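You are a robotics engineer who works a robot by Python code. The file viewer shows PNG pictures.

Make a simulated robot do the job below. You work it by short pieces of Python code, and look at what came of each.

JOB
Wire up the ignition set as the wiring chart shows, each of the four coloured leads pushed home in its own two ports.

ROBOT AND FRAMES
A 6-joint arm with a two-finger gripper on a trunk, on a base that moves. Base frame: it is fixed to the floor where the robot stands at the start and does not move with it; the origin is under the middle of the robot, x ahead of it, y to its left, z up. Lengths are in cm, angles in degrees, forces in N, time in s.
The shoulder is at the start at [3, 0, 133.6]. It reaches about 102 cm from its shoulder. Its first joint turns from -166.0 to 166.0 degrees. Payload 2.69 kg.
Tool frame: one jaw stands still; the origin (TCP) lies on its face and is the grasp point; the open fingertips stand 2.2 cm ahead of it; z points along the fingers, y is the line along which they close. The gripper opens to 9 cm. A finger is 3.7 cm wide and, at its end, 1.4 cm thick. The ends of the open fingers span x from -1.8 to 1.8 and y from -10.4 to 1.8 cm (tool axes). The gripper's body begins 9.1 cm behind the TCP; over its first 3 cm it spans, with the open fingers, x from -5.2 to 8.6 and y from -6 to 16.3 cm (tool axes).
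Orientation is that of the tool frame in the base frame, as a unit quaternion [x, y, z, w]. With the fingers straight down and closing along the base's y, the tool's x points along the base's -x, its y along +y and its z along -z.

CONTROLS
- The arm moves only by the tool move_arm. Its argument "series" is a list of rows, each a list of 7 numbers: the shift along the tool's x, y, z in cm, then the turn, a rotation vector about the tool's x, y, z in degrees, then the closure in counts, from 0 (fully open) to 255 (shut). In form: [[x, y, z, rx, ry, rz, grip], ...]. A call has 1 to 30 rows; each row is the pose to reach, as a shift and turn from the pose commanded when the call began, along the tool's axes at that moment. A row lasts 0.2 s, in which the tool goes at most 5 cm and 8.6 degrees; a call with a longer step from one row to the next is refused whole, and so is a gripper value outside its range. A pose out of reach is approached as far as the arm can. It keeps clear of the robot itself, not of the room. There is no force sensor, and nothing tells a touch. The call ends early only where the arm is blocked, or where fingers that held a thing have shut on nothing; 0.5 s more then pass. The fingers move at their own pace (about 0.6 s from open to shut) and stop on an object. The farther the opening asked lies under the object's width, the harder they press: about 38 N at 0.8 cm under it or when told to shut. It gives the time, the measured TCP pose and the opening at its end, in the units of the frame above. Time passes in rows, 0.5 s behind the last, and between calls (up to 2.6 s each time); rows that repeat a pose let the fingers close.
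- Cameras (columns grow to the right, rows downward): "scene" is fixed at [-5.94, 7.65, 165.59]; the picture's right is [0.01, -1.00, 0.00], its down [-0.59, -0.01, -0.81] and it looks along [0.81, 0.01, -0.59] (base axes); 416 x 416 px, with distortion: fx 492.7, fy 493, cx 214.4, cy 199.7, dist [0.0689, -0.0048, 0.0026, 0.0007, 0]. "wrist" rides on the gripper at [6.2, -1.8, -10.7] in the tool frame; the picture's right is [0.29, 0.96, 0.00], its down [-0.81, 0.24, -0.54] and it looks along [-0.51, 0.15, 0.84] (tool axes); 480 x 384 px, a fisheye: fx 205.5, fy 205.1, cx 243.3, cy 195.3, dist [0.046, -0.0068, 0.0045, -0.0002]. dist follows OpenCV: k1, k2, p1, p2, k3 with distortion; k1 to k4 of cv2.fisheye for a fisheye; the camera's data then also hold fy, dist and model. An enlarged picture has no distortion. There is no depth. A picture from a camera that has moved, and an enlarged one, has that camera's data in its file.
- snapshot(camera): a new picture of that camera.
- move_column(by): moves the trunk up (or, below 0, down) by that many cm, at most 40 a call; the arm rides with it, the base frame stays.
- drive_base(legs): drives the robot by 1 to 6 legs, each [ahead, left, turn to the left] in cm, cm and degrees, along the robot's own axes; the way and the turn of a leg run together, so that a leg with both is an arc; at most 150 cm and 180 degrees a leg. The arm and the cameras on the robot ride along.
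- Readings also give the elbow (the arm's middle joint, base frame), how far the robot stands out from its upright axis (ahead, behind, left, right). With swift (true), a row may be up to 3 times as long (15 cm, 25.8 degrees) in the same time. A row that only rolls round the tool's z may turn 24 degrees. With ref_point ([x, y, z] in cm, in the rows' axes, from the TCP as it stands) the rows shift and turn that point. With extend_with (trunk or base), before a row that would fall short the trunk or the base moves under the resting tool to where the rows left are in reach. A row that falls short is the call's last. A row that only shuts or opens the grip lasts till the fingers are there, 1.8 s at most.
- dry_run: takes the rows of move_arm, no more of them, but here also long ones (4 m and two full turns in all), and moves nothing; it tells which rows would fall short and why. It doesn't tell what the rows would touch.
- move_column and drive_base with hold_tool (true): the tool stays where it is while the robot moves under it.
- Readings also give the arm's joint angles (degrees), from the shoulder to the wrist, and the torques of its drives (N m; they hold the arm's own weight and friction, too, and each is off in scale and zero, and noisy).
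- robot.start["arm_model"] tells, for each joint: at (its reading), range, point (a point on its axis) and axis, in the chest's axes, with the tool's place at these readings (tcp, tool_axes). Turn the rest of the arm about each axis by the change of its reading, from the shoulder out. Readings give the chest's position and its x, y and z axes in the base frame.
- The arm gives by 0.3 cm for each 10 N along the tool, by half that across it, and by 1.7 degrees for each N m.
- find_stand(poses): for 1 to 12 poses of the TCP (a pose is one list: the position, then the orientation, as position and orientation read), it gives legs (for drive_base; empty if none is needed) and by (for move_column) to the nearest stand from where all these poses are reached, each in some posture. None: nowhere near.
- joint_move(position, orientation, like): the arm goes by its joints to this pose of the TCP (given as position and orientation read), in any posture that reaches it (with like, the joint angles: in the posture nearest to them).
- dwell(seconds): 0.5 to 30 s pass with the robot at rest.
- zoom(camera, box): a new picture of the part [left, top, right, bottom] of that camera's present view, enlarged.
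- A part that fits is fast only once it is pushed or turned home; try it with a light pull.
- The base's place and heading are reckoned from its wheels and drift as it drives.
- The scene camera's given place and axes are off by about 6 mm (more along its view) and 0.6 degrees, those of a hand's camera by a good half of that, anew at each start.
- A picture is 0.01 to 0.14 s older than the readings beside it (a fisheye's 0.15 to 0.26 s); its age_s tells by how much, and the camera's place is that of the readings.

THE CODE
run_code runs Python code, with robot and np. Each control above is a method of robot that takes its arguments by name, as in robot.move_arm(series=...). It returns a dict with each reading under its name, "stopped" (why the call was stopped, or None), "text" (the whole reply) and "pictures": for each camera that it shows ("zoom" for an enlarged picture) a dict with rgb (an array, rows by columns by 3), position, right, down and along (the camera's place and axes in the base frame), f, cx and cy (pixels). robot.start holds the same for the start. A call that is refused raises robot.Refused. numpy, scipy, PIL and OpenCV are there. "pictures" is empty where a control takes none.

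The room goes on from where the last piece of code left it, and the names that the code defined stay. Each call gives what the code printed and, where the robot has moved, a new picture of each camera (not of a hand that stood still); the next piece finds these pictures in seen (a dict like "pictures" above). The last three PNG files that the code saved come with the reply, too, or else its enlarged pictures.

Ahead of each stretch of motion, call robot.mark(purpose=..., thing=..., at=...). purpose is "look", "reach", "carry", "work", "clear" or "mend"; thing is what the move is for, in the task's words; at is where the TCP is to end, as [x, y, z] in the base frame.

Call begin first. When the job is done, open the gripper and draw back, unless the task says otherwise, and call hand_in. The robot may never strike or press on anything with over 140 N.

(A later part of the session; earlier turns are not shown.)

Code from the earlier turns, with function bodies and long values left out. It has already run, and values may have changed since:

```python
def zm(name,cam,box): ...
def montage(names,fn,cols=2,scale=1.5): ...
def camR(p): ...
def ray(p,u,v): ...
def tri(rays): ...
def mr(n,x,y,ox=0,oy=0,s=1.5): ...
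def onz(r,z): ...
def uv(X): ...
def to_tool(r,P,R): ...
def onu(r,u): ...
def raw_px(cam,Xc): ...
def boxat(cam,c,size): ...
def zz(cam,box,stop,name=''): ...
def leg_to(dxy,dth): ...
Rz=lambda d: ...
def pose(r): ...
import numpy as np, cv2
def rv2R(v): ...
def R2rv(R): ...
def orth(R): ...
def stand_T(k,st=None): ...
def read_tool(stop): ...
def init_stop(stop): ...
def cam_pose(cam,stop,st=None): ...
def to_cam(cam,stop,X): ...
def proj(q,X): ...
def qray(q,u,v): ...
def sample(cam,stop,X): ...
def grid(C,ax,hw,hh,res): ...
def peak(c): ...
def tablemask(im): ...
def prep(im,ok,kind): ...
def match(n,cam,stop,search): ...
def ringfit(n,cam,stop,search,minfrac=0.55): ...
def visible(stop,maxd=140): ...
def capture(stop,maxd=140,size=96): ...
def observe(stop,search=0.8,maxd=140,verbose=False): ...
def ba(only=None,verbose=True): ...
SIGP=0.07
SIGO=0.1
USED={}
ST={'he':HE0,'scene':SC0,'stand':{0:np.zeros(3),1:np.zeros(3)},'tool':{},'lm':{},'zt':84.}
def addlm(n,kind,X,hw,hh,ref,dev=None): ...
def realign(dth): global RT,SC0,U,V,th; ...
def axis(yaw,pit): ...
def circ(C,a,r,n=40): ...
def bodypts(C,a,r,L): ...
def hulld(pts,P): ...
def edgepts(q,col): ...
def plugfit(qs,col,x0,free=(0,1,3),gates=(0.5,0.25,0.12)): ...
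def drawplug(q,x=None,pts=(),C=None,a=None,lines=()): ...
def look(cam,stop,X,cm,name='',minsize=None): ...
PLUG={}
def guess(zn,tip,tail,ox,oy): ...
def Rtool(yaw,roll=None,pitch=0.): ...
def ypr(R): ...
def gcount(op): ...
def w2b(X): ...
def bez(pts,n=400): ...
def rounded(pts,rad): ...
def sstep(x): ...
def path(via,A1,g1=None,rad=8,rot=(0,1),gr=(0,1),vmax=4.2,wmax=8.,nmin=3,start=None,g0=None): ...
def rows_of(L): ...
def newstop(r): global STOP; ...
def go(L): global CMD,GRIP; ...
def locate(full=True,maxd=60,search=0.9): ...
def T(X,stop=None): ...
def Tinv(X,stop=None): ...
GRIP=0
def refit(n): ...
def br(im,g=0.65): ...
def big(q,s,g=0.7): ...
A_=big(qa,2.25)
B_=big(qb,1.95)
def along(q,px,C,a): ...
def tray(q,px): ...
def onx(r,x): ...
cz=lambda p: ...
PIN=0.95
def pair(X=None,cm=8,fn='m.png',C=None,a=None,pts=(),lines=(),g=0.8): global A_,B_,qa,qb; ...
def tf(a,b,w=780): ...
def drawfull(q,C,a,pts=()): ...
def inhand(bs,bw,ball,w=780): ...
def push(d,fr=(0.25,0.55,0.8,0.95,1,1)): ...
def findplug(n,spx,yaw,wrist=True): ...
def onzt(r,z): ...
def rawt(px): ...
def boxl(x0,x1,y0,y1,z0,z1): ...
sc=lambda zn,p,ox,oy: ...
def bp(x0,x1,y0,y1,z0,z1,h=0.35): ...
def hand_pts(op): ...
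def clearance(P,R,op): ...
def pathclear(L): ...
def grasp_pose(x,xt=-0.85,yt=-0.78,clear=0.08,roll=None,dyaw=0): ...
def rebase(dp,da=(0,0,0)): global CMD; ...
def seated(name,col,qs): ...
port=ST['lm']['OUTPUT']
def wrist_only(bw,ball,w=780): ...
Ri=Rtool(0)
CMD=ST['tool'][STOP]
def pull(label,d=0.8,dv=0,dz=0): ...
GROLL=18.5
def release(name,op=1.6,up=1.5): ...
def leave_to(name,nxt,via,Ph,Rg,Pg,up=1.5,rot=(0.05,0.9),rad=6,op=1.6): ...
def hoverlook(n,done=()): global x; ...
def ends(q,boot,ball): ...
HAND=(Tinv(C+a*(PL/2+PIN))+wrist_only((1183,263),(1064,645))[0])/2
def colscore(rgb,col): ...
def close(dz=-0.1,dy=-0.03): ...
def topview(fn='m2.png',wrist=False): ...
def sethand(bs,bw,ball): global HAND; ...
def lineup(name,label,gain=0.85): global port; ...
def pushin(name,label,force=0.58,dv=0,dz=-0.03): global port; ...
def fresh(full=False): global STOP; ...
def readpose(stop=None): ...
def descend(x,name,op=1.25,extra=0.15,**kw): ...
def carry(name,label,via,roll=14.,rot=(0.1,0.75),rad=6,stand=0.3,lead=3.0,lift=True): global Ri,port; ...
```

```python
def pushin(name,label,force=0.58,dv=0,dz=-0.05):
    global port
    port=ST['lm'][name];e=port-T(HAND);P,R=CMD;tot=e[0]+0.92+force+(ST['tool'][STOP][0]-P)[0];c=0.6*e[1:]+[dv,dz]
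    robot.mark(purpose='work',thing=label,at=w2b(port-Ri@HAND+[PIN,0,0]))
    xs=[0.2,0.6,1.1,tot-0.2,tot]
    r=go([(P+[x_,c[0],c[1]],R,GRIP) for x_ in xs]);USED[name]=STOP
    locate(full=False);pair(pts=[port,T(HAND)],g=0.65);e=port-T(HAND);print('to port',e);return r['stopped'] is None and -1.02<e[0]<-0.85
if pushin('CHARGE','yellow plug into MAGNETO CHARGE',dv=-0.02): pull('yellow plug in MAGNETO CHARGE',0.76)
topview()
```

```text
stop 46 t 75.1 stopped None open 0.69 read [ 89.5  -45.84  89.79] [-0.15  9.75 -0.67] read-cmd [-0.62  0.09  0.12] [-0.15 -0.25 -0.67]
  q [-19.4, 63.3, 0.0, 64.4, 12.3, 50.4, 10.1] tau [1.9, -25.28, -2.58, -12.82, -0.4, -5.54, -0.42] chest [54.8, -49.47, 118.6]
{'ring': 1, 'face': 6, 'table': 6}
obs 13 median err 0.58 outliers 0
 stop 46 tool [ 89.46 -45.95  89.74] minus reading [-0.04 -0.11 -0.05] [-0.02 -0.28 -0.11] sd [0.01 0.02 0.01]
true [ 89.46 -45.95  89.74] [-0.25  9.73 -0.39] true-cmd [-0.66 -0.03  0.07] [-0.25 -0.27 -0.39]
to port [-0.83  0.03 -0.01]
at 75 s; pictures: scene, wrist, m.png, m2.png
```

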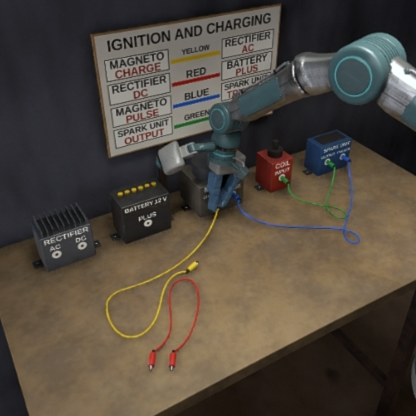

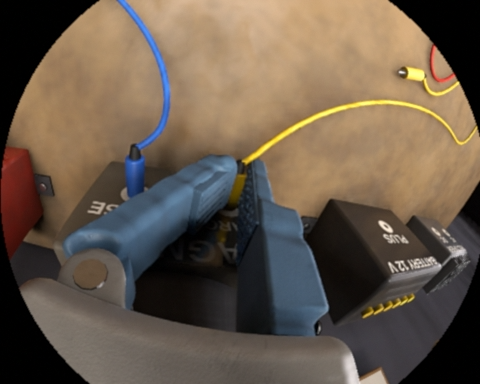

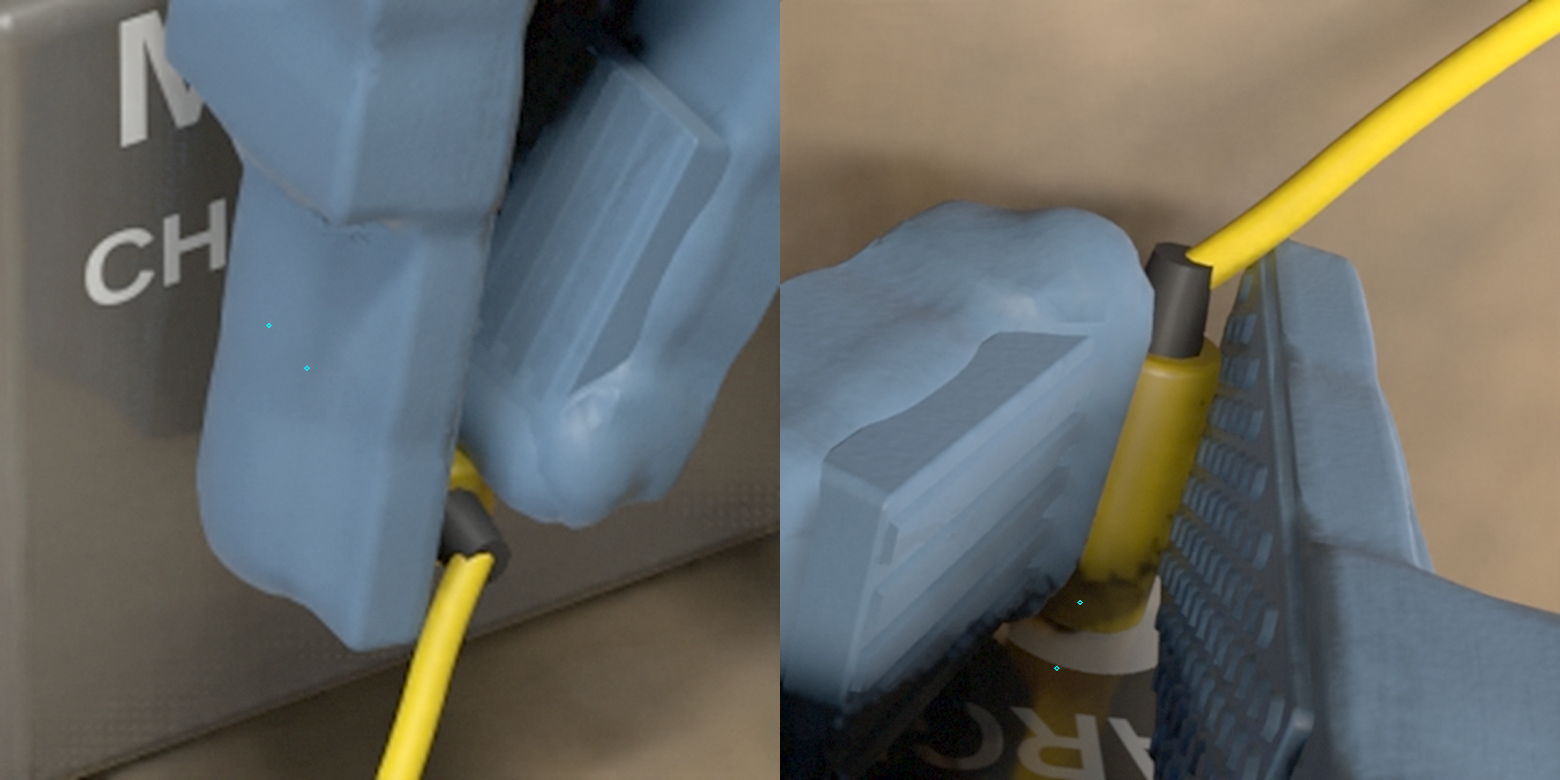

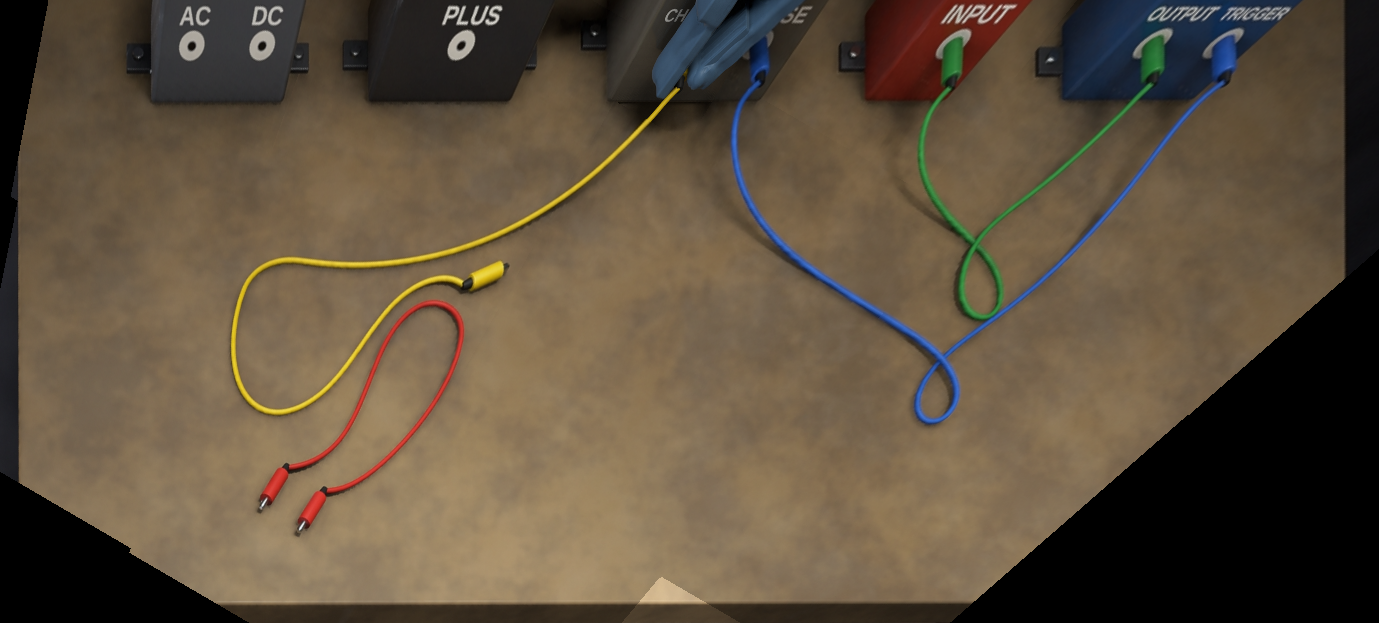

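```python
pull('yellow plug in MAGNETO CHARGE',0.78);pair(pts=[port,T(HAND)],g=0.65)
```

```text
stop 47 t 75.8 stopped None open 0.69 read [ 89.42 -45.93  89.73] [-0.22  9.96 -0.01] read-cmd [ 0.08 -0.01  0.05] [-0.22 -0.04 -0.01]
  q [-19.5, 62.3, 0.0, 66.3, 12.6, 48.7, 9.7] tau [-1.0, -23.61, -1.47, -7.3, 0.14, 0.34, -0.47] chest [55.09, -49.25, 118.41]
{'ring': 1, 'face': 5, 'table': 6}
obs 12 median err 0.5 outliers 0
 stop 47 tool [ 89.49 -45.97  89.72] minus reading [ 0.08 -0.04 -0.01] [-0.07 -0.05 -0.03] sd [0.01 0.02 0.01]
true [ 89.49 -45.97  89.72] [-0.25  9.88  0.04] true-cmd [ 0.15 -0.05  0.05] [-0.25 -0.12  0.04]
to port [-0.88  0.05 -0.02]
at 76 s; pictures: scene, wrist, m.png
```

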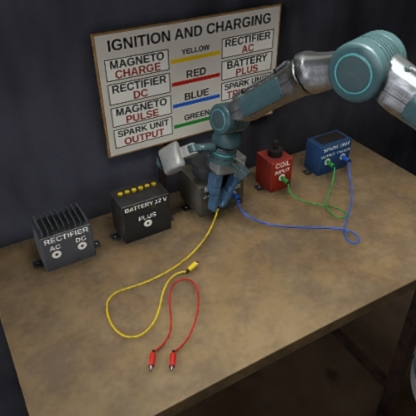

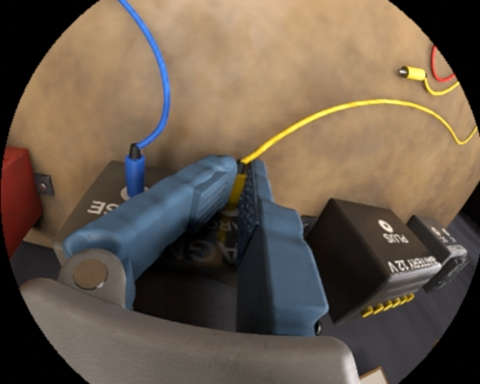

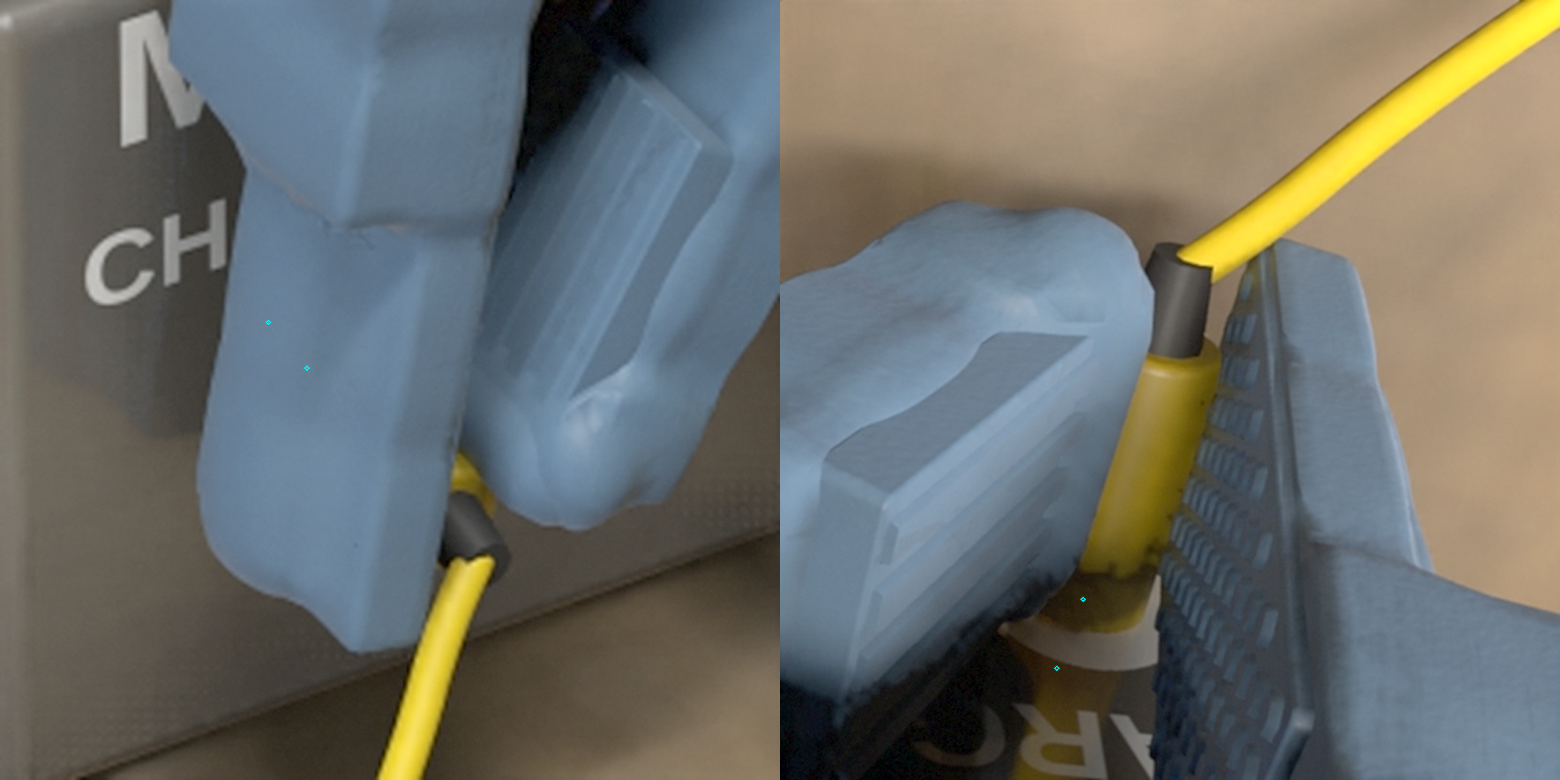

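```python
X,e=tri([qray(A_,491,559),qray(B_,1180-780,258)]);print('boot end from port',X-port,e)
r=push([-0.09,0,0],fr=(1,));locate(full=False);print(port-T(HAND))
x=PLUG['yR'];qs=[look('scene',STOP,x[:3],12,minsize=24),look('wrist',STOP,x[:3],6,minsize=24)]
x=PLUG['yR']=plugfit(qs,'yellow',x,gates=(0.5,0.3,0.1));montage([drawfull(big(q,1.3),x[:3],axis(x[3],0)) for q in qs],'m.png',scale=1)
```

```text
boot end from port [-3.62 -0.06 -0.15] [0. 0.]
stop 48 t 76.3 stopped None open 0.69 read [ 89.49 -45.93  89.69] [-0.19 10.02  0.27] read-cmd [ 0.24 -0.01  0.01] [-0.19  0.02  0.27]
  q [-19.5, 62.0, 0.0, 66.9, 12.6, 48.2, 9.6] tau [-1.84, -23.89, -2.06, -5.21, 0.13, 2.07, -0.32] chest [55.02, -49.25, 118.45]
{'ring': 1, 'face': 5, 'table': 5}
obs 11 median err 0.47 outliers 0
 stop 48 tool [ 89.49 -45.99  89.71] minus reading [ 0.01 -0.06  0.02] [-0.07  0.1  -0.  ] sd [0.01 0.02 0.01]
true [ 89.49 -45.99  89.71] [-0.19  9.95  0.17] true-cmd [ 0.24 -0.07  0.04] [-0.19 -0.05  0.17]
[-0.88  0.06 -0.02]
yellow fit [ 75.76 -31.44  84.4  -66.18   0.     0.6    2.75] n [207, 177] med mm [0.1, 0.42]
at 76 s; pictures: scene, wrist, m.png
```

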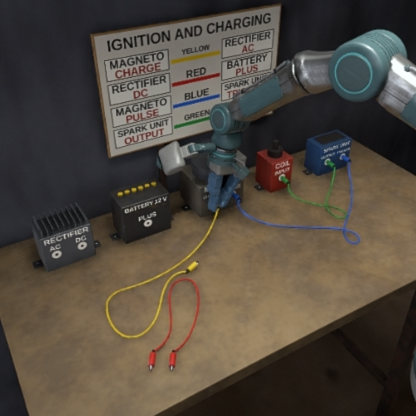

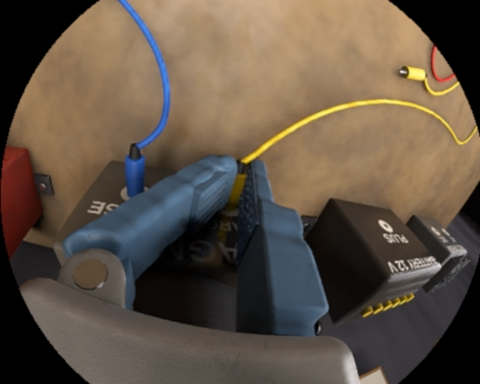

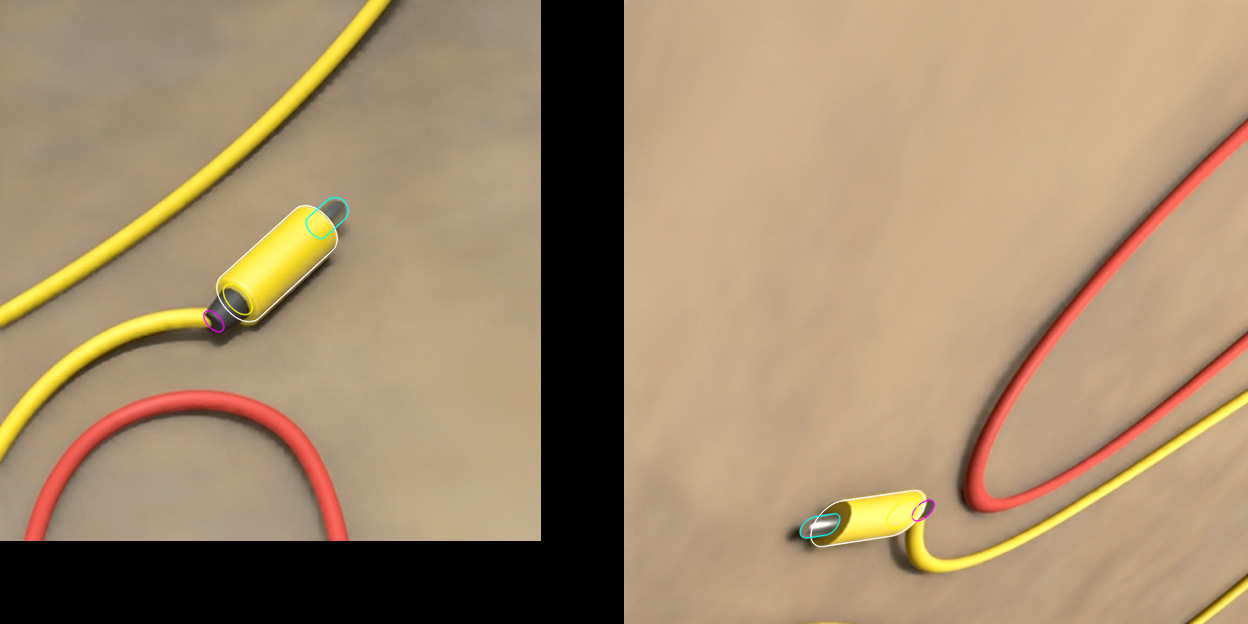

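```python
x[3]=-65.5;x_prev=x.copy();Pg,Rg,c=grasp_pose(x,roll=GROLL,yt=-0.68,xt=-0.8);Ph=Pg+[0,0,1.8]-0.25*Rg[:,1]
leave_to('yellow plug in MAGNETO CHARGE','yellow lead, second plug',[[85,-44,92.5],[77,-33,91]],Ph,Rg,Pg,up=1.8,rad=6,rot=(0.12,0.95))
hoverlook('yR',[('CHARGE','yellow')])
```

```text
15 (1.83, 'mag')
every row is in reach
stop 49 t 77.6 stopped None open 1.52 read [ 88.68 -45.66  91.36] [-0.16  9.83  0.27] read-cmd [-0.13  0.08 -0.11] [-0.16 -0.17  0.27]
  q [-19.9, 59.7, 0.0, 69.0, 12.4, 48.3, 10.1] tau [0.36, -24.87, -1.83, -8.4, 0.07, 0.02, -0.27] chest [54.96, -49.33, 118.5]
stop 50 t 80.9 stopped None open 1.52 read [ 75.31 -30.86  87.56] [-65.54  18.48   0.24] read-cmd [-0.08 -0.13 -0.14] [-0.04 -0.02  0.24]
  q [-41.2, 53.1, 0.0, 93.8, -18.3, 15.7, 121.8] tau [-0.27, -22.42, -1.76, -7.2, -0.18, -0.77, -0.49] chest [54.94, -49.17, 118.41]
{'ring': 3, 'face': 7, 'chart': 1, 'table': 9}
obs 930 median err 0.42 outliers 1
 stop 47 tool [ 89.49 -45.97  89.72] minus reading [ 0.07 -0.04 -0.01] [-0.07 -0.04 -0.03] sd [0.02 0.02 0.02]
 stop 48 tool [ 89.49 -45.99  89.71] minus reading [ 0.   -0.06  0.02] [-0.07  0.11  0.  ] sd [0.02 0.02 0.02]
 stop 49 tool [ 88.68 -45.66  91.36] minus reading [0. 0. 0.] [0. 0. 0.] sd [0.07 0.07 0.07]
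 stop 50 tool [ 75.31 -30.64  87.6 ] minus reading [-0.    0.23  0.04] [ 0.07 -0.07 -0.04] sd [0.02 0.02 0.02]
 he [  6.27  -1.9  -10.67] [ 0.13  0.06 -0.18] sd [0. 0. 0.] zt 83.76 stand {0: array([-0.12, -1.91,  0.67]), 1: array([0., 0., 0.])}
true [ 75.31 -30.64  87.6 ] [-65.57  18.57   0.21] true-cmd [-0.08  0.1  -0.1 ] [-0.07  0.07  0.21]
yellow fit [ 75.77 -31.44  84.4  -66.78   0.     0.6    2.75] n [271] med mm [0.07]
[-0.91 -0.93  3.06]
at 81 s; pictures: scene, wrist, m.png
```

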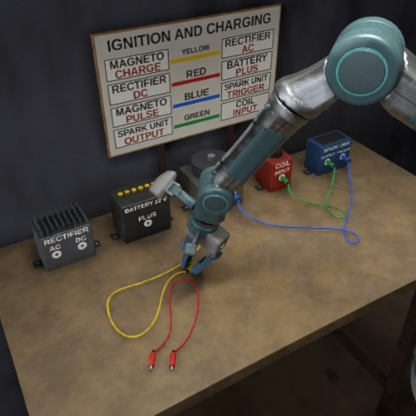

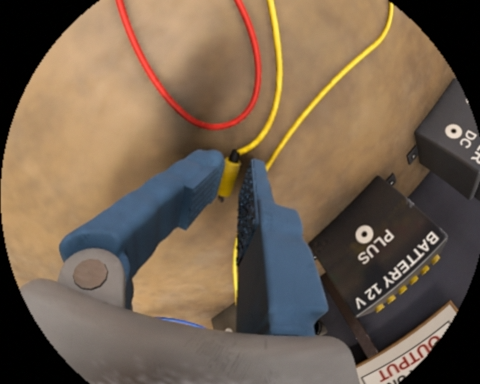

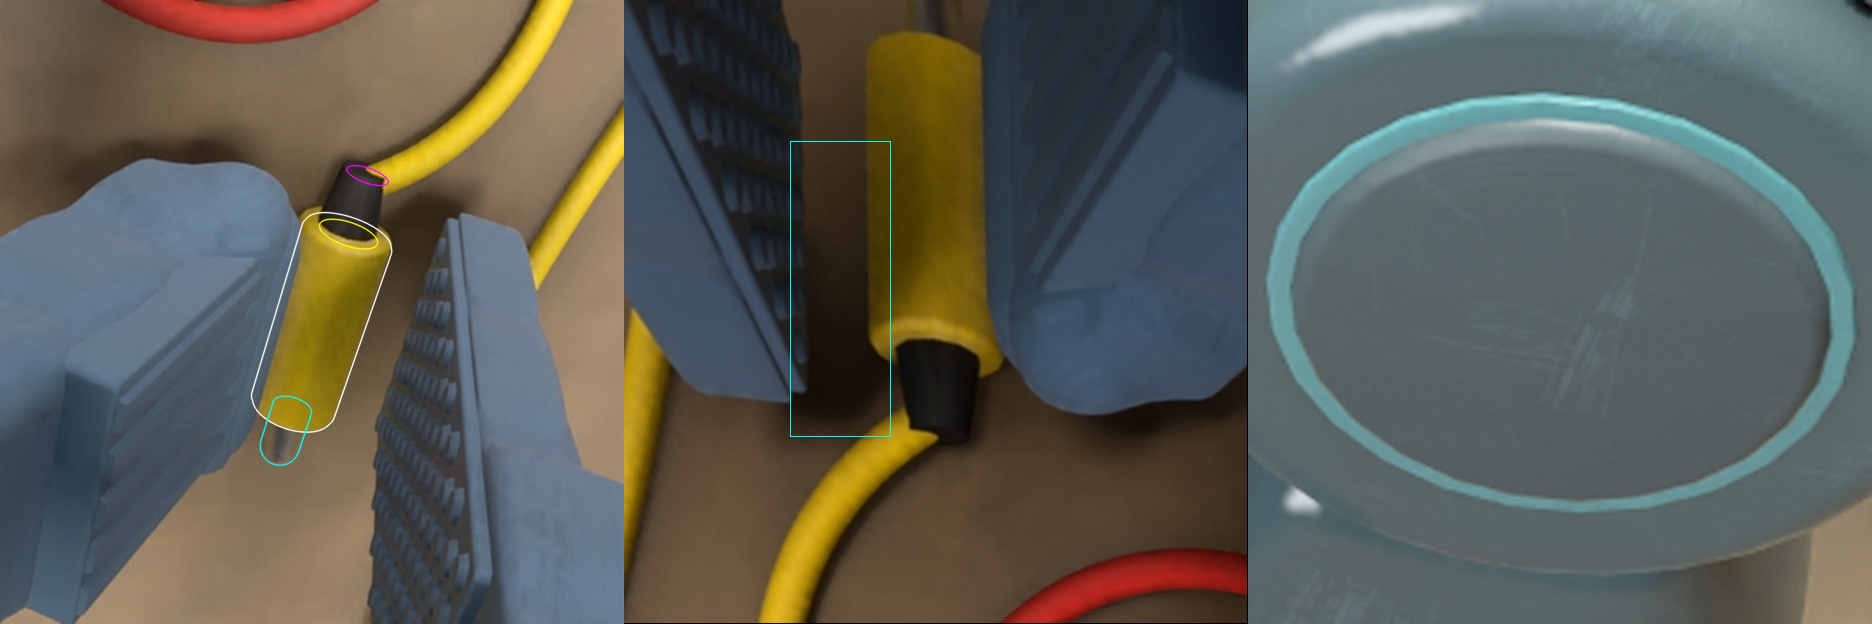

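```python
def descend(x,name,op=1.22,extra=0.15,**kw):
    Pg,Rg,c=grasp_pose(x,**kw);P,R=ST['tool'][STOP];off=(CMD[0]-P)*0.85;off[2]=0;A=ypr(Rg)+0.5*(ypr(CMD[1])-ypr(R));Pc=Pg+off-[0,0,extra]
    print('clear',clearance(Pg,Rg,op));robot.mark(purpose='reach',thing=name,at=w2b(Pg))
    return path([Pc+[0,0,1.0]-0.12*Rg[:,1],Pc],A,gcount(op),rad=0.6,rot=(0,0.6),gr=(0,0.1),vmax=1.0)
def down(x,name,xt=-0.85):
    go(descend(x,name,roll=GROLL,yt=-0.68,xt=xt));locate(full=False);pair(C=x[:3],a=axis(x[3],0),fn='m2.png');c=Tinv(x[:3]);h=T([0,0.1,2.29])[2]-ST['zt'];print(c,'tip height',h)
    return h<0.19 and abs(c[1]+0.68)<0.13 and -1.05<c[0]<-0.75
x=(PLUG['yR']+x_prev)/2
if down(x,'yellow lead, second plug'): r=close()
```

```text
clear (5.09, 'bat', array([-5.2, 16.3, -9.1]))
stop 51 t 81.8 stopped None open 1.25 read [ 75.5  -30.64  86.08] [-66.02  18.46   0.16] read-cmd [-0.18  0.03  0.24] [ 0.08 -0.01  0.26]
  q [-41.1, 55.2, 0.0, 92.5, -19.2, 15.1, 123.1] tau [-0.78, -19.57, -1.51, -6.22, -0.3, -0.47, -0.3] chest [54.76, -49.35, 118.43]
{'ring': 2, 'face': 6, 'table': 4}
obs 12 median err 0.36 outliers 0
 stop 51 tool [ 75.56 -30.57  86.09] minus reading [0.06 0.08 0.01] [-0.11  0.03  0.01] sd [0.01 0.01 0.02]
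true [ 75.56 -30.57  86.09] [-66.01  18.38   0.24] true-cmd [-0.12  0.1   0.26] [ 0.1  -0.08  0.35]
[-0.88 -0.69  1.55] tip height 0.18742769824986283
stop 52 t 82.3 stopped None open 0.84 read [ 75.52 -30.64  86.02] [-65.98  18.63  -0.05] read-cmd [-0.13  0.04  0.3 ] [0.12 0.17 0.05]
  q [-41.1, 55.2, 0.0, 92.5, -19.2, 15.0, 123.1] tau [-1.39, -18.9, -1.97, -5.29, -0.17, -0.6, -0.39] chest [54.86, -49.3, 118.41]
{'ring': 2, 'face': 6, 'table': 5}
obs 13 median err 0.35 outliers 0
 stop 52 tool [ 75.58 -30.58  86.02] minus reading [ 0.06  0.06 -0.01] [-0.09  0.01  0.  ] sd [0.01 0.01 0.02]
true [ 75.58 -30.58  86.02] [-65.98  18.59   0.02] true-cmd [-0.07  0.1   0.29] [0.12 0.13 0.13]
tip height 0.11581138038096128
at 82 s; pictures: scene, wrist, m2.png, m.png
```

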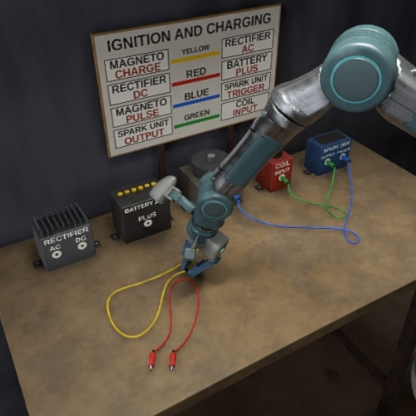

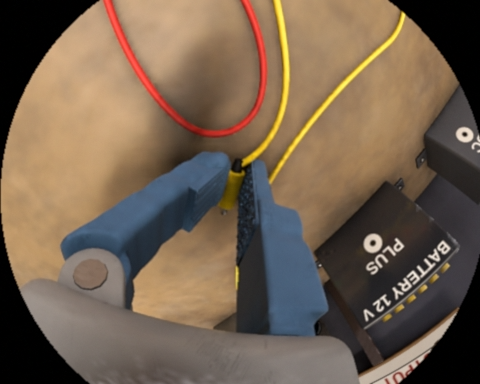

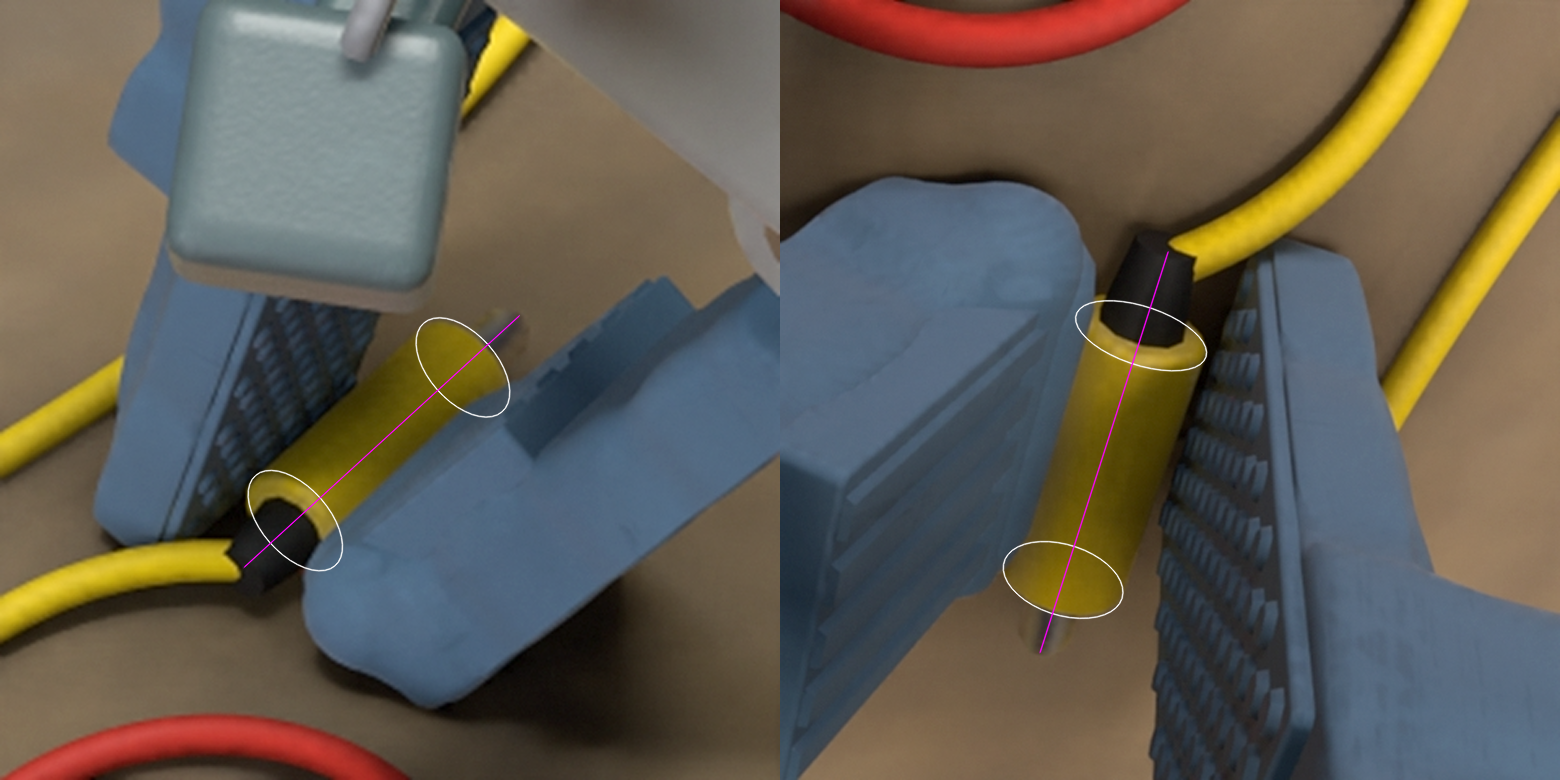

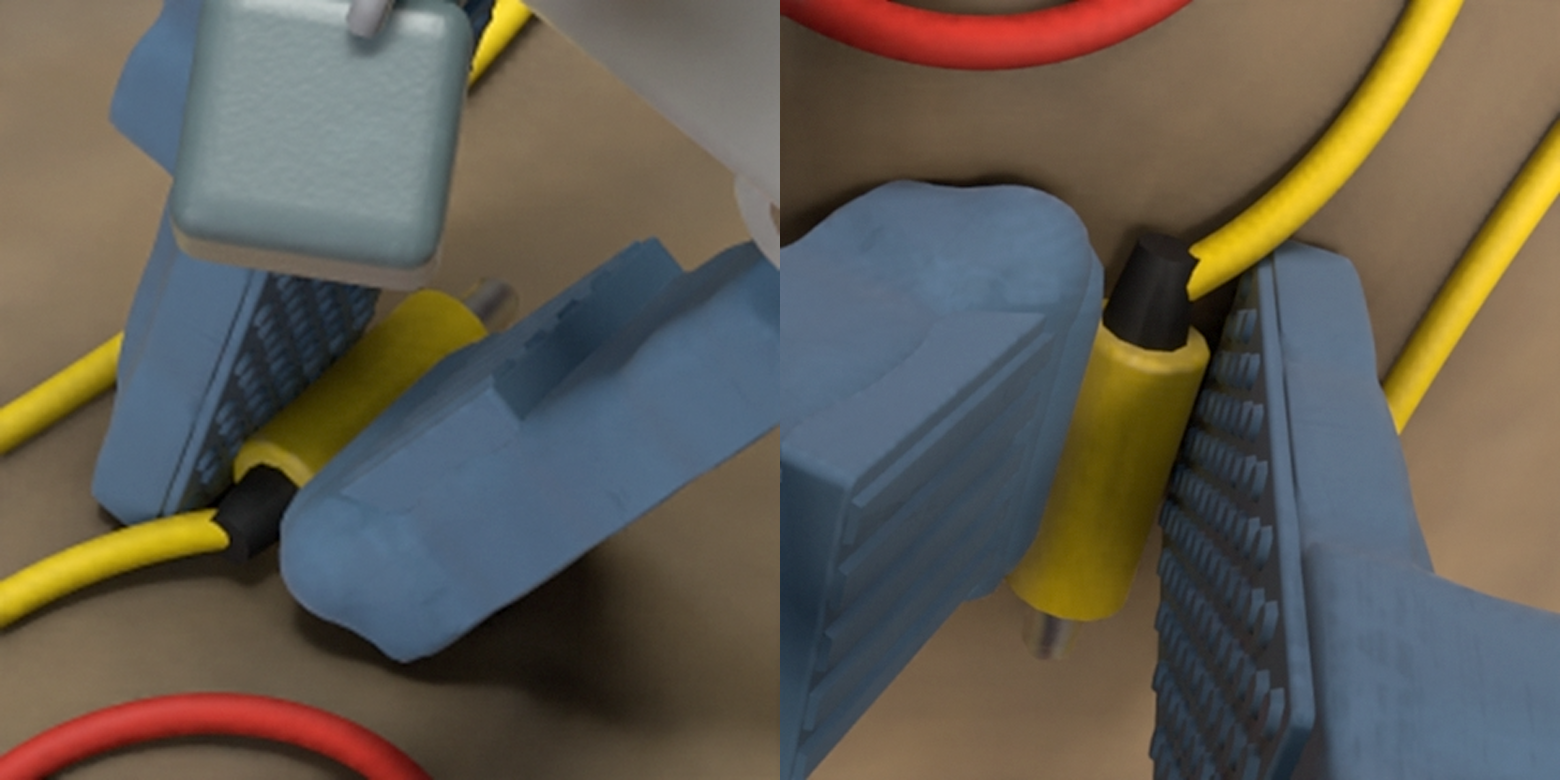

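```python
P,R=CMD;Ri=Rtool(0,14)
robot.mark(purpose='carry',thing='yellow lead to RECTIFIER AC',at=w2b(ST['lm']['AC']-Ri@HAND))
L=path([P+[0,0,4],[82,-34.5,94.5]],[0,14,0],rad=4,rot=(0.12,1));print(len(L),min(pathclear(L)));r=go(L)
assert r['opening']>0.7 and r['stopped'] is None
Pb,Rb=readpose();dcmd=(Rb.T@(CMD[0]-Pb),Rb.T@CMD[1])
r=robot.drive_base(legs=[[-0.5,34,0]]);print(r['text'])
STAND=2;ST['stand'][2]=np.zeros(3);newstop(r)
SIG=(SIGP,SIGO);SIGP,SIGO=2.,1.5
capture(STOP,60);print(observe(STOP,1.8,60));ba(only=STOP);print(observe(STOP,0.6,60));ba(only=STOP);SIGP,SIGO=SIG
P,R=ST['tool'][STOP];Pr,Rr=read_tool(STOP);dth=R2rv(R@Rr.T)[2];ST['stand'][2]=np.r_[(P-rv2R([0,0,dth])@Pr)[:2],dth];ba()
P,R=readpose();CMD=(P+R@dcmd[0],R@dcmd[1]);print(CMD[0],ypr(CMD[1]));pair()
```

```text
14 (5.1, 'bat')
stop 53 t 85.2 stopped None open 0.78 read [ 81.95 -34.54  94.46] [-0.05 14.06 -0.09] read-cmd [-0.05 -0.04 -0.04] [-0.05  0.06 -0.09]
  q [-29.4, 54.1, 0.0, 76.2, 18.1, 44.2, 15.3] tau [0.46, -24.47, -1.51, -8.16, 0.17, -0.16, -0.45] chest [54.9, -49.15, 118.49]
clock: 87.8
position: [69.82, 45.03, 94.44]
orientation: [-0.271, 0.955, 0.118, -0.035]
opening: 0.78
joint angles: [-29.4, 54.1, 0.0, 76.2, 18.0, 44.2, 15.4]
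joint torques: [-0.28, -23.96, -1.46, -8.04, 0.11, -0.29, -0.34]
elbow: [56.44, 12.78, 139.14]
trunk travel left (down, up): [-25.4, 28.6]
robot x, y, heading: [36.43, -18.82, 30.1]
stands out: [68.6, 27.0, 53.3, 27.0]
chest position: [36.43, -18.45, 118.4]
chest axes: [[0.8653, 0.5013, -0.0036], [-0.5013, 0.8653, -0.0021], [0.0021, 0.0036, 1.0]]
stop 54 t 87.8 stopped None open 0.78 read [83.01  0.93 94.4 ] [-0.49 14.09 -0.12] read-cmd [ 1.01 35.43 -0.1 ] [-0.49  0.09 -0.12]
  q [-29.4, 54.1, 0.0, 76.2, 18.0, 44.2, 15.4] tau [-0.28, -23.96, -1.46, -8.04, 0.11, -0.29, -0.34] chest [36.43, -18.45, 118.4]
{'face': 1, 'table': 5}
obs 6 median err 0.52 outliers 0
 stop 54 tool [82.7  -0.35 94.41] minus reading [-0.31 -1.28  0.01] [ 0.1  -0.02 -0.01] sd [0.07 0.01 0.02]
{'face': 1, 'table': 5}
obs 6 median err 0.6 outliers 0
 stop 54 tool [82.69 -0.35 94.41] minus reading [-0.32 -1.27  0.01] [ 0.1  -0.04 -0.07] sd [0.06 0.01 0.01]
obs 961 median err 0.42 outliers 1
 stop 51 tool [ 75.55 -30.58  86.09] minus reading [0.05 0.07 0.01] [-0.1   0.03  0.02] sd [0.02 0.02 0.02]
 stop 52 tool [ 75.57 -30.59  86.01] minus reading [ 0.05  0.05 -0.01] [-0.08  0.    0.  ] sd [0.02 0.02 0.02]
 stop 53 tool [ 81.95 -34.54  94.46] minus reading [0. 0. 0.] [0. 0. 0.] sd [0.07 0.07 0.07]
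 stop 54 tool [82.69 -0.35 94.4 ] minus reading [0. 0. 0.] [ 0.06  0.   -0.  ] sd [0.04 0.03 0.02]
 he [  6.27  -1.9  -10.67] [ 0.13  0.06 -0.19] sd [0. 0. 0.] zt 83.76 stand {0: array([-0.12, -1.93,  0.67]), 1: array([0., 0., 0.]), 2: array([-0.32, -1.16, -0.08])}
[82.75 -0.31 94.44] [-0.52 14.03 -0.03]
at 88 s; pictures: scene, wrist, m.png
```

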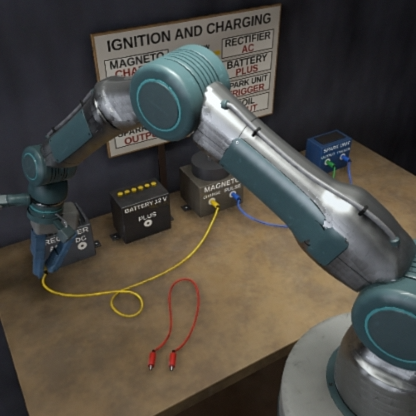

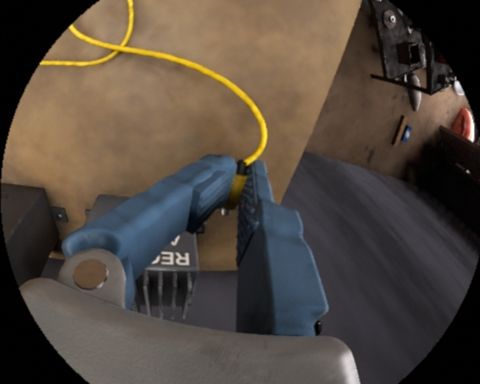

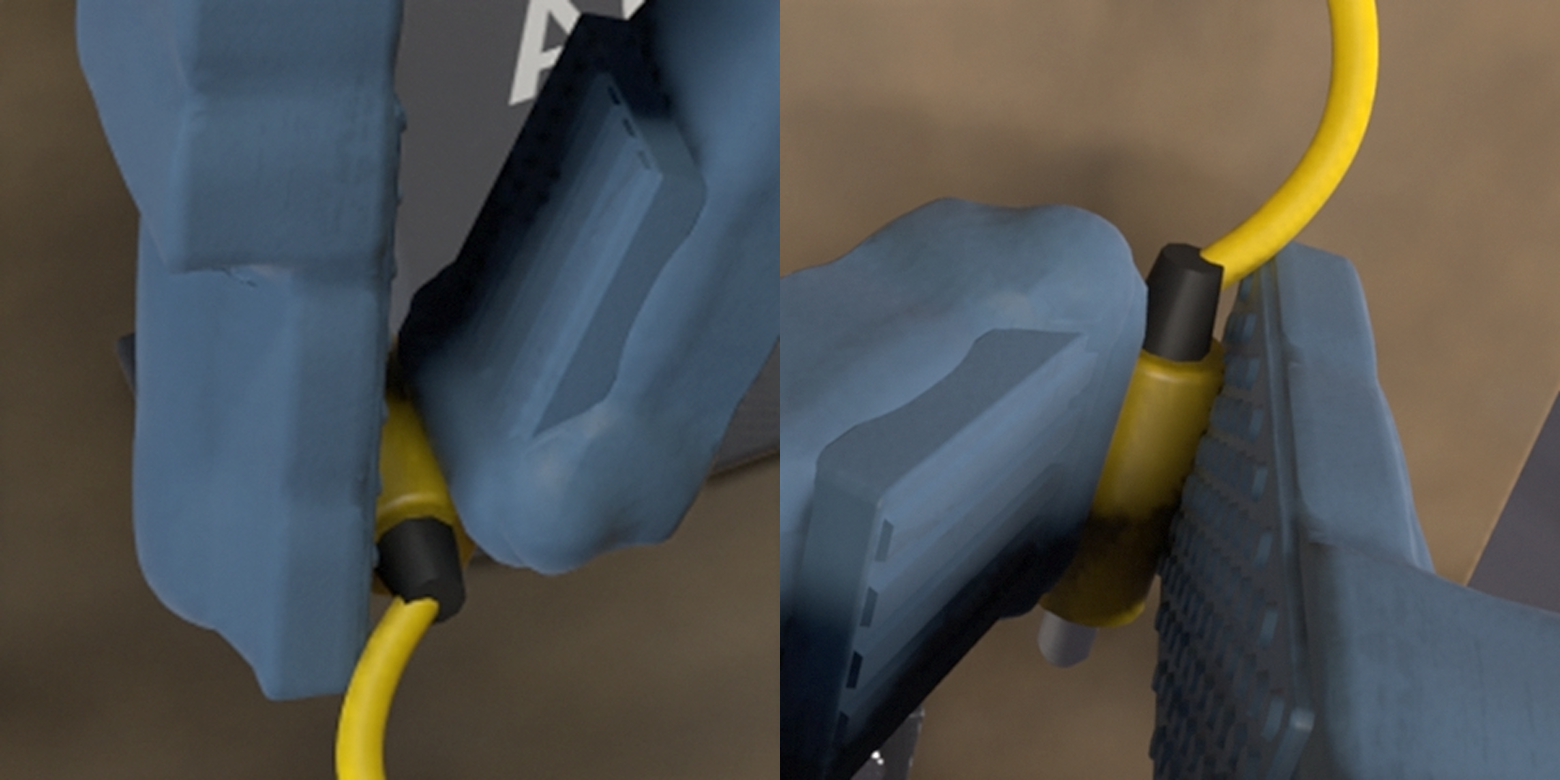

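```python
sethand((438,598),(1190,259),(1064,642))
HAND=wrist_only((1190,259),(1064,642))[0]*0.5+np.array([-3.2,-0.51,1.44])*0.5
carry('AC','yellow lead to RECTIFIER AC',[],roll=14,rad=4,lead=3,stand=0.4,lift=False)
```

```text
(array([-3.15, -0.51,  1.38]), array([-1., -0.,  0.]))
boot [ 1.27 -0.46  1.63] miss 0.005 tip [-3.25 -0.5   1.51] axis [-1.   -0.01 -0.03]
HAND [-3.2  -0.5   1.44]
4 [(6.75, 'rect'), (3.73, 'fins'), (1.92, 'fins'), (1.91, 'fins')]
every row is in reach
stop 55 t 88.8 stopped None open 0.78 read [88.17 -4.47 89.62] [-0.12 14.02 -0.28] read-cmd [ 0.04 -0.07 -0.11] [-0.12  0.02 -0.28]
  q [-24.4, 62.9, 0.0, 65.8, 17.9, 47.3, 10.6] tau [-0.17, -25.6, -1.32, -8.04, 0.26, -0.13, -0.36] chest [36.62, -18.49, 118.56]
{'ring': 1, 'table': 6}
obs 968 median err 0.42 outliers 1
 stop 52 tool [ 75.57 -30.59  86.01] minus reading [ 0.05  0.06 -0.01] [-0.08  0.    0.  ] sd [0.02 0.02 0.02]
 stop 53 tool [ 81.95 -34.54  94.46] minus reading [0. 0. 0.] [0. 0. 0.] sd [0.07 0.07 0.07]
 stop 54 tool [82.68 -0.35 94.41] minus reading [ 0.12 -0.1   0.01] [ 0.07 -0.04 -0.09] sd [0.04 0.03 0.02]
 stop 55 tool [87.91 -4.25 89.6 ] minus reading [-0.12  0.1  -0.02] [-0.01  0.01  0.09] sd [0.03 0.03 0.02]
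 he [  6.27  -1.9  -10.67] [ 0.13  0.06 -0.19] sd [0. 0. 0.] zt 83.76 stand {0: array([-0.12, -1.93,  0.67]), 1: array([0., 0., 0.]), 2: array([-0.45, -1.21,  0.02])}
true [87.91 -4.25 89.6 ] [ 0.07 14.02 -0.29] true-cmd [-0.21  0.15 -0.14] [ 0.07  0.02 -0.29]
to port [ 0.62 -0.15  0.15]
at 89 s; pictures: scene, wrist, m.png
```

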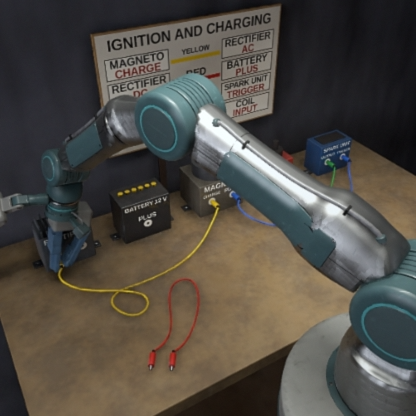

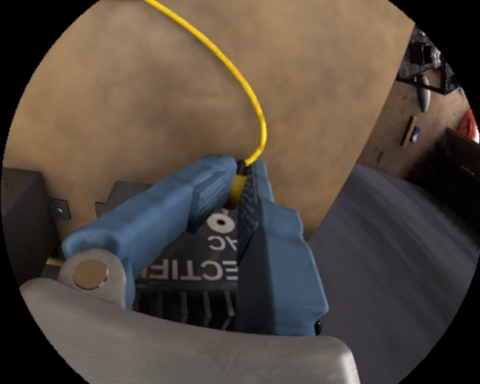

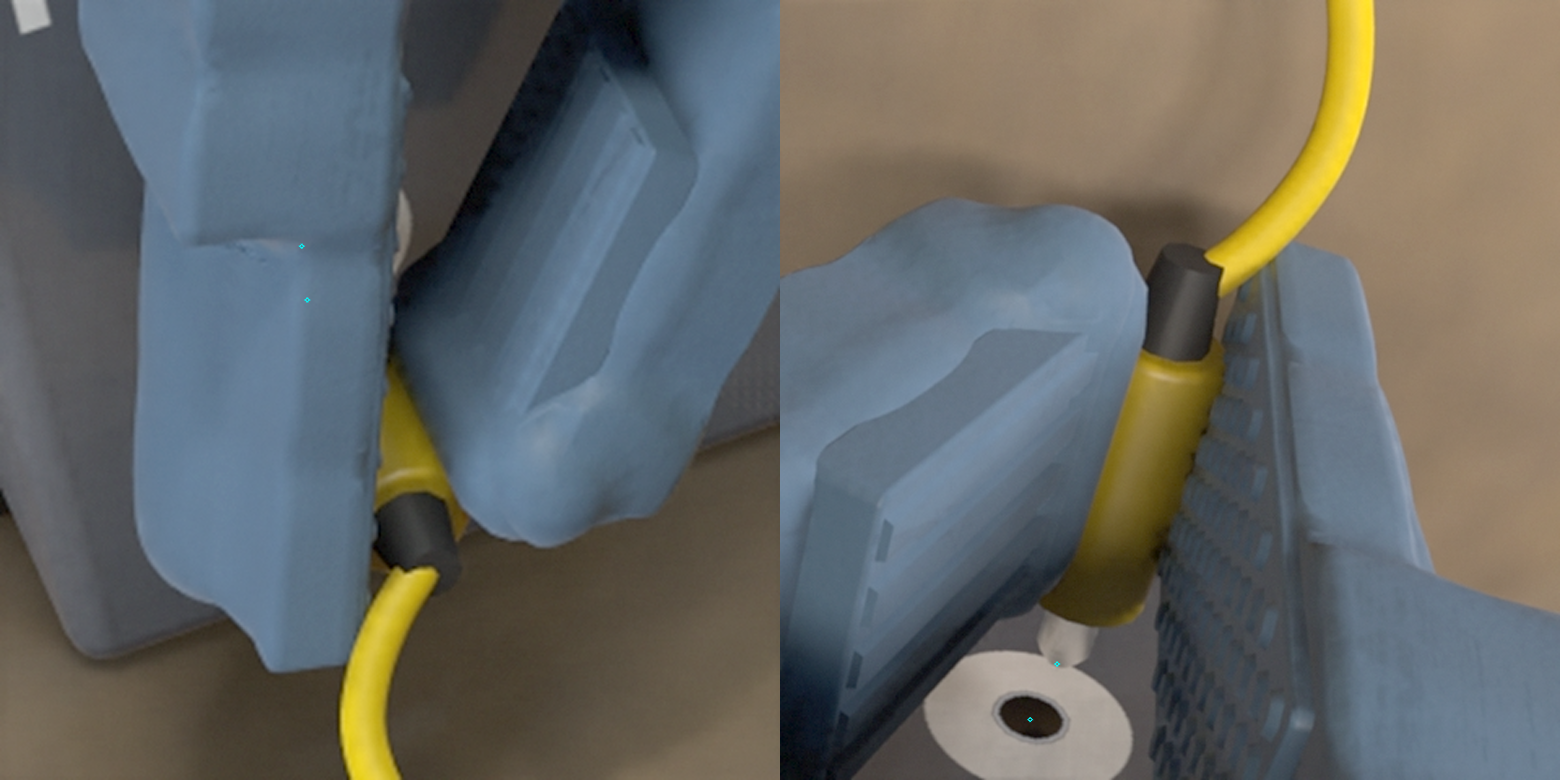

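```python
def lineup(name,label,gain=0.6):
    global port
    port=ST['lm'][name];e=port-T(HAND);P,R=CMD;d=np.array([e[0]-0.2,gain*e[1],gain*e[2]])
    robot.mark(purpose='work',thing=label,at=w2b(port-Ri@HAND+[PIN,0,0]))
    go([(P+d*[.8,1,1],R,255),(P+d,R,255)]);locate(full=False);pair(pts=[port,T(HAND)],fn='m2.png');e=port-T(HAND);print('to port',e);return e
C,a=inhand((434,570),(1190,259),(1064,642))
e=lineup('AC','yellow plug into RECTIFIER AC')
if np.hypot(*e[1:])<0.12:
    if pushin('AC','yellow plug into RECTIFIER AC'): pull('yellow plug in RECTIFIER AC',0.8)
```

```text
boot [ 1.36 -0.47  1.35] miss 0.037 tip [-3.16 -0.51  1.4 ] axis [-1.   -0.01  0.01]
stop 56 t 89.7 stopped None open 0.78 read [88.42 -4.42 89.82] [-0.14 14.07 -0.14] read-cmd [-0.13  0.07 -0.01] [-0.14  0.07 -0.14]
  q [-24.2, 63.3, 0.0, 64.7, 17.7, 47.9, 10.8] tau [-2.03, -24.5, -1.35, -8.53, 0.63, -1.03, -0.45] chest [36.6, -18.54, 118.56]
{'ring': 1, 'table': 5}
obs 6 median err 0.61 outliers 0
 stop 56 tool [88.48 -4.34 89.73] minus reading [ 0.06  0.08 -0.08] [-0.02 -0.07  0.12] sd [0.01 0.01 0.01]
true [88.48 -4.34 89.73] [-0.02 14.05 -0.07] true-cmd [-0.07  0.15 -0.09] [-0.02  0.05 -0.07]
to port [ 0.05 -0.06  0.01]
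stop 57 t 91.0 stopped None open 0.78 read [89.31 -4.4  89.88] [-0.12 13.97 -0.44] read-cmd [-0.72  0.13  0.1 ] [-0.12 -0.03 -0.44]
  q [-23.8, 65.3, 0.0, 60.6, 17.1, 50.5, 11.3] tau [1.23, -24.69, -1.41, -11.72, -0.41, -4.55, -0.45] chest [36.54, -18.69, 118.37]
{'table': 4}
obs 4 median err 0.38 outliers 0
 stop 57 tool [89.46 -4.44 89.84] minus reading [ 0.15 -0.04 -0.04] [-0.01 -0.05  0.12] sd [0.02 0.02 0.02]
true [89.46 -4.44 89.84] [-0.01 13.96 -0.39] true-cmd [-0.57  0.09  0.06] [-0.01 -0.04 -0.39]
to port [-0.92  0.04 -0.08]
stop 58 t 91.7 stopped None open 0.78 read [89.33 -4.41 89.86] [ 0.   14.28  0.29] read-cmd [0.1  0.12 0.08] [0.   0.28 0.29]
  q [-23.9, 64.1, 0.0, 62.8, 17.6, 48.5, 10.5] tau [-0.94, -22.83, -1.98, -6.19, -0.02, 1.58, -0.3] chest [36.67, -18.54, 118.55]
{'table': 6}
obs 6 median err 0.5 outliers 0
 stop 58 tool [89.42 -4.49 89.86] minus reading [ 0.09 -0.08  0.  ] [-0.04  0.    0.02] sd [0.01 0.02 0.02]
true [89.42 -4.49 89.86] [ 0.02 14.23  0.28] true-cmd [0.19 0.04 0.08] [0.02 0.23 0.28]
to port [-0.9   0.08 -0.14]
at 92 s; pictures: scene, wrist, m2.png, m.png
```

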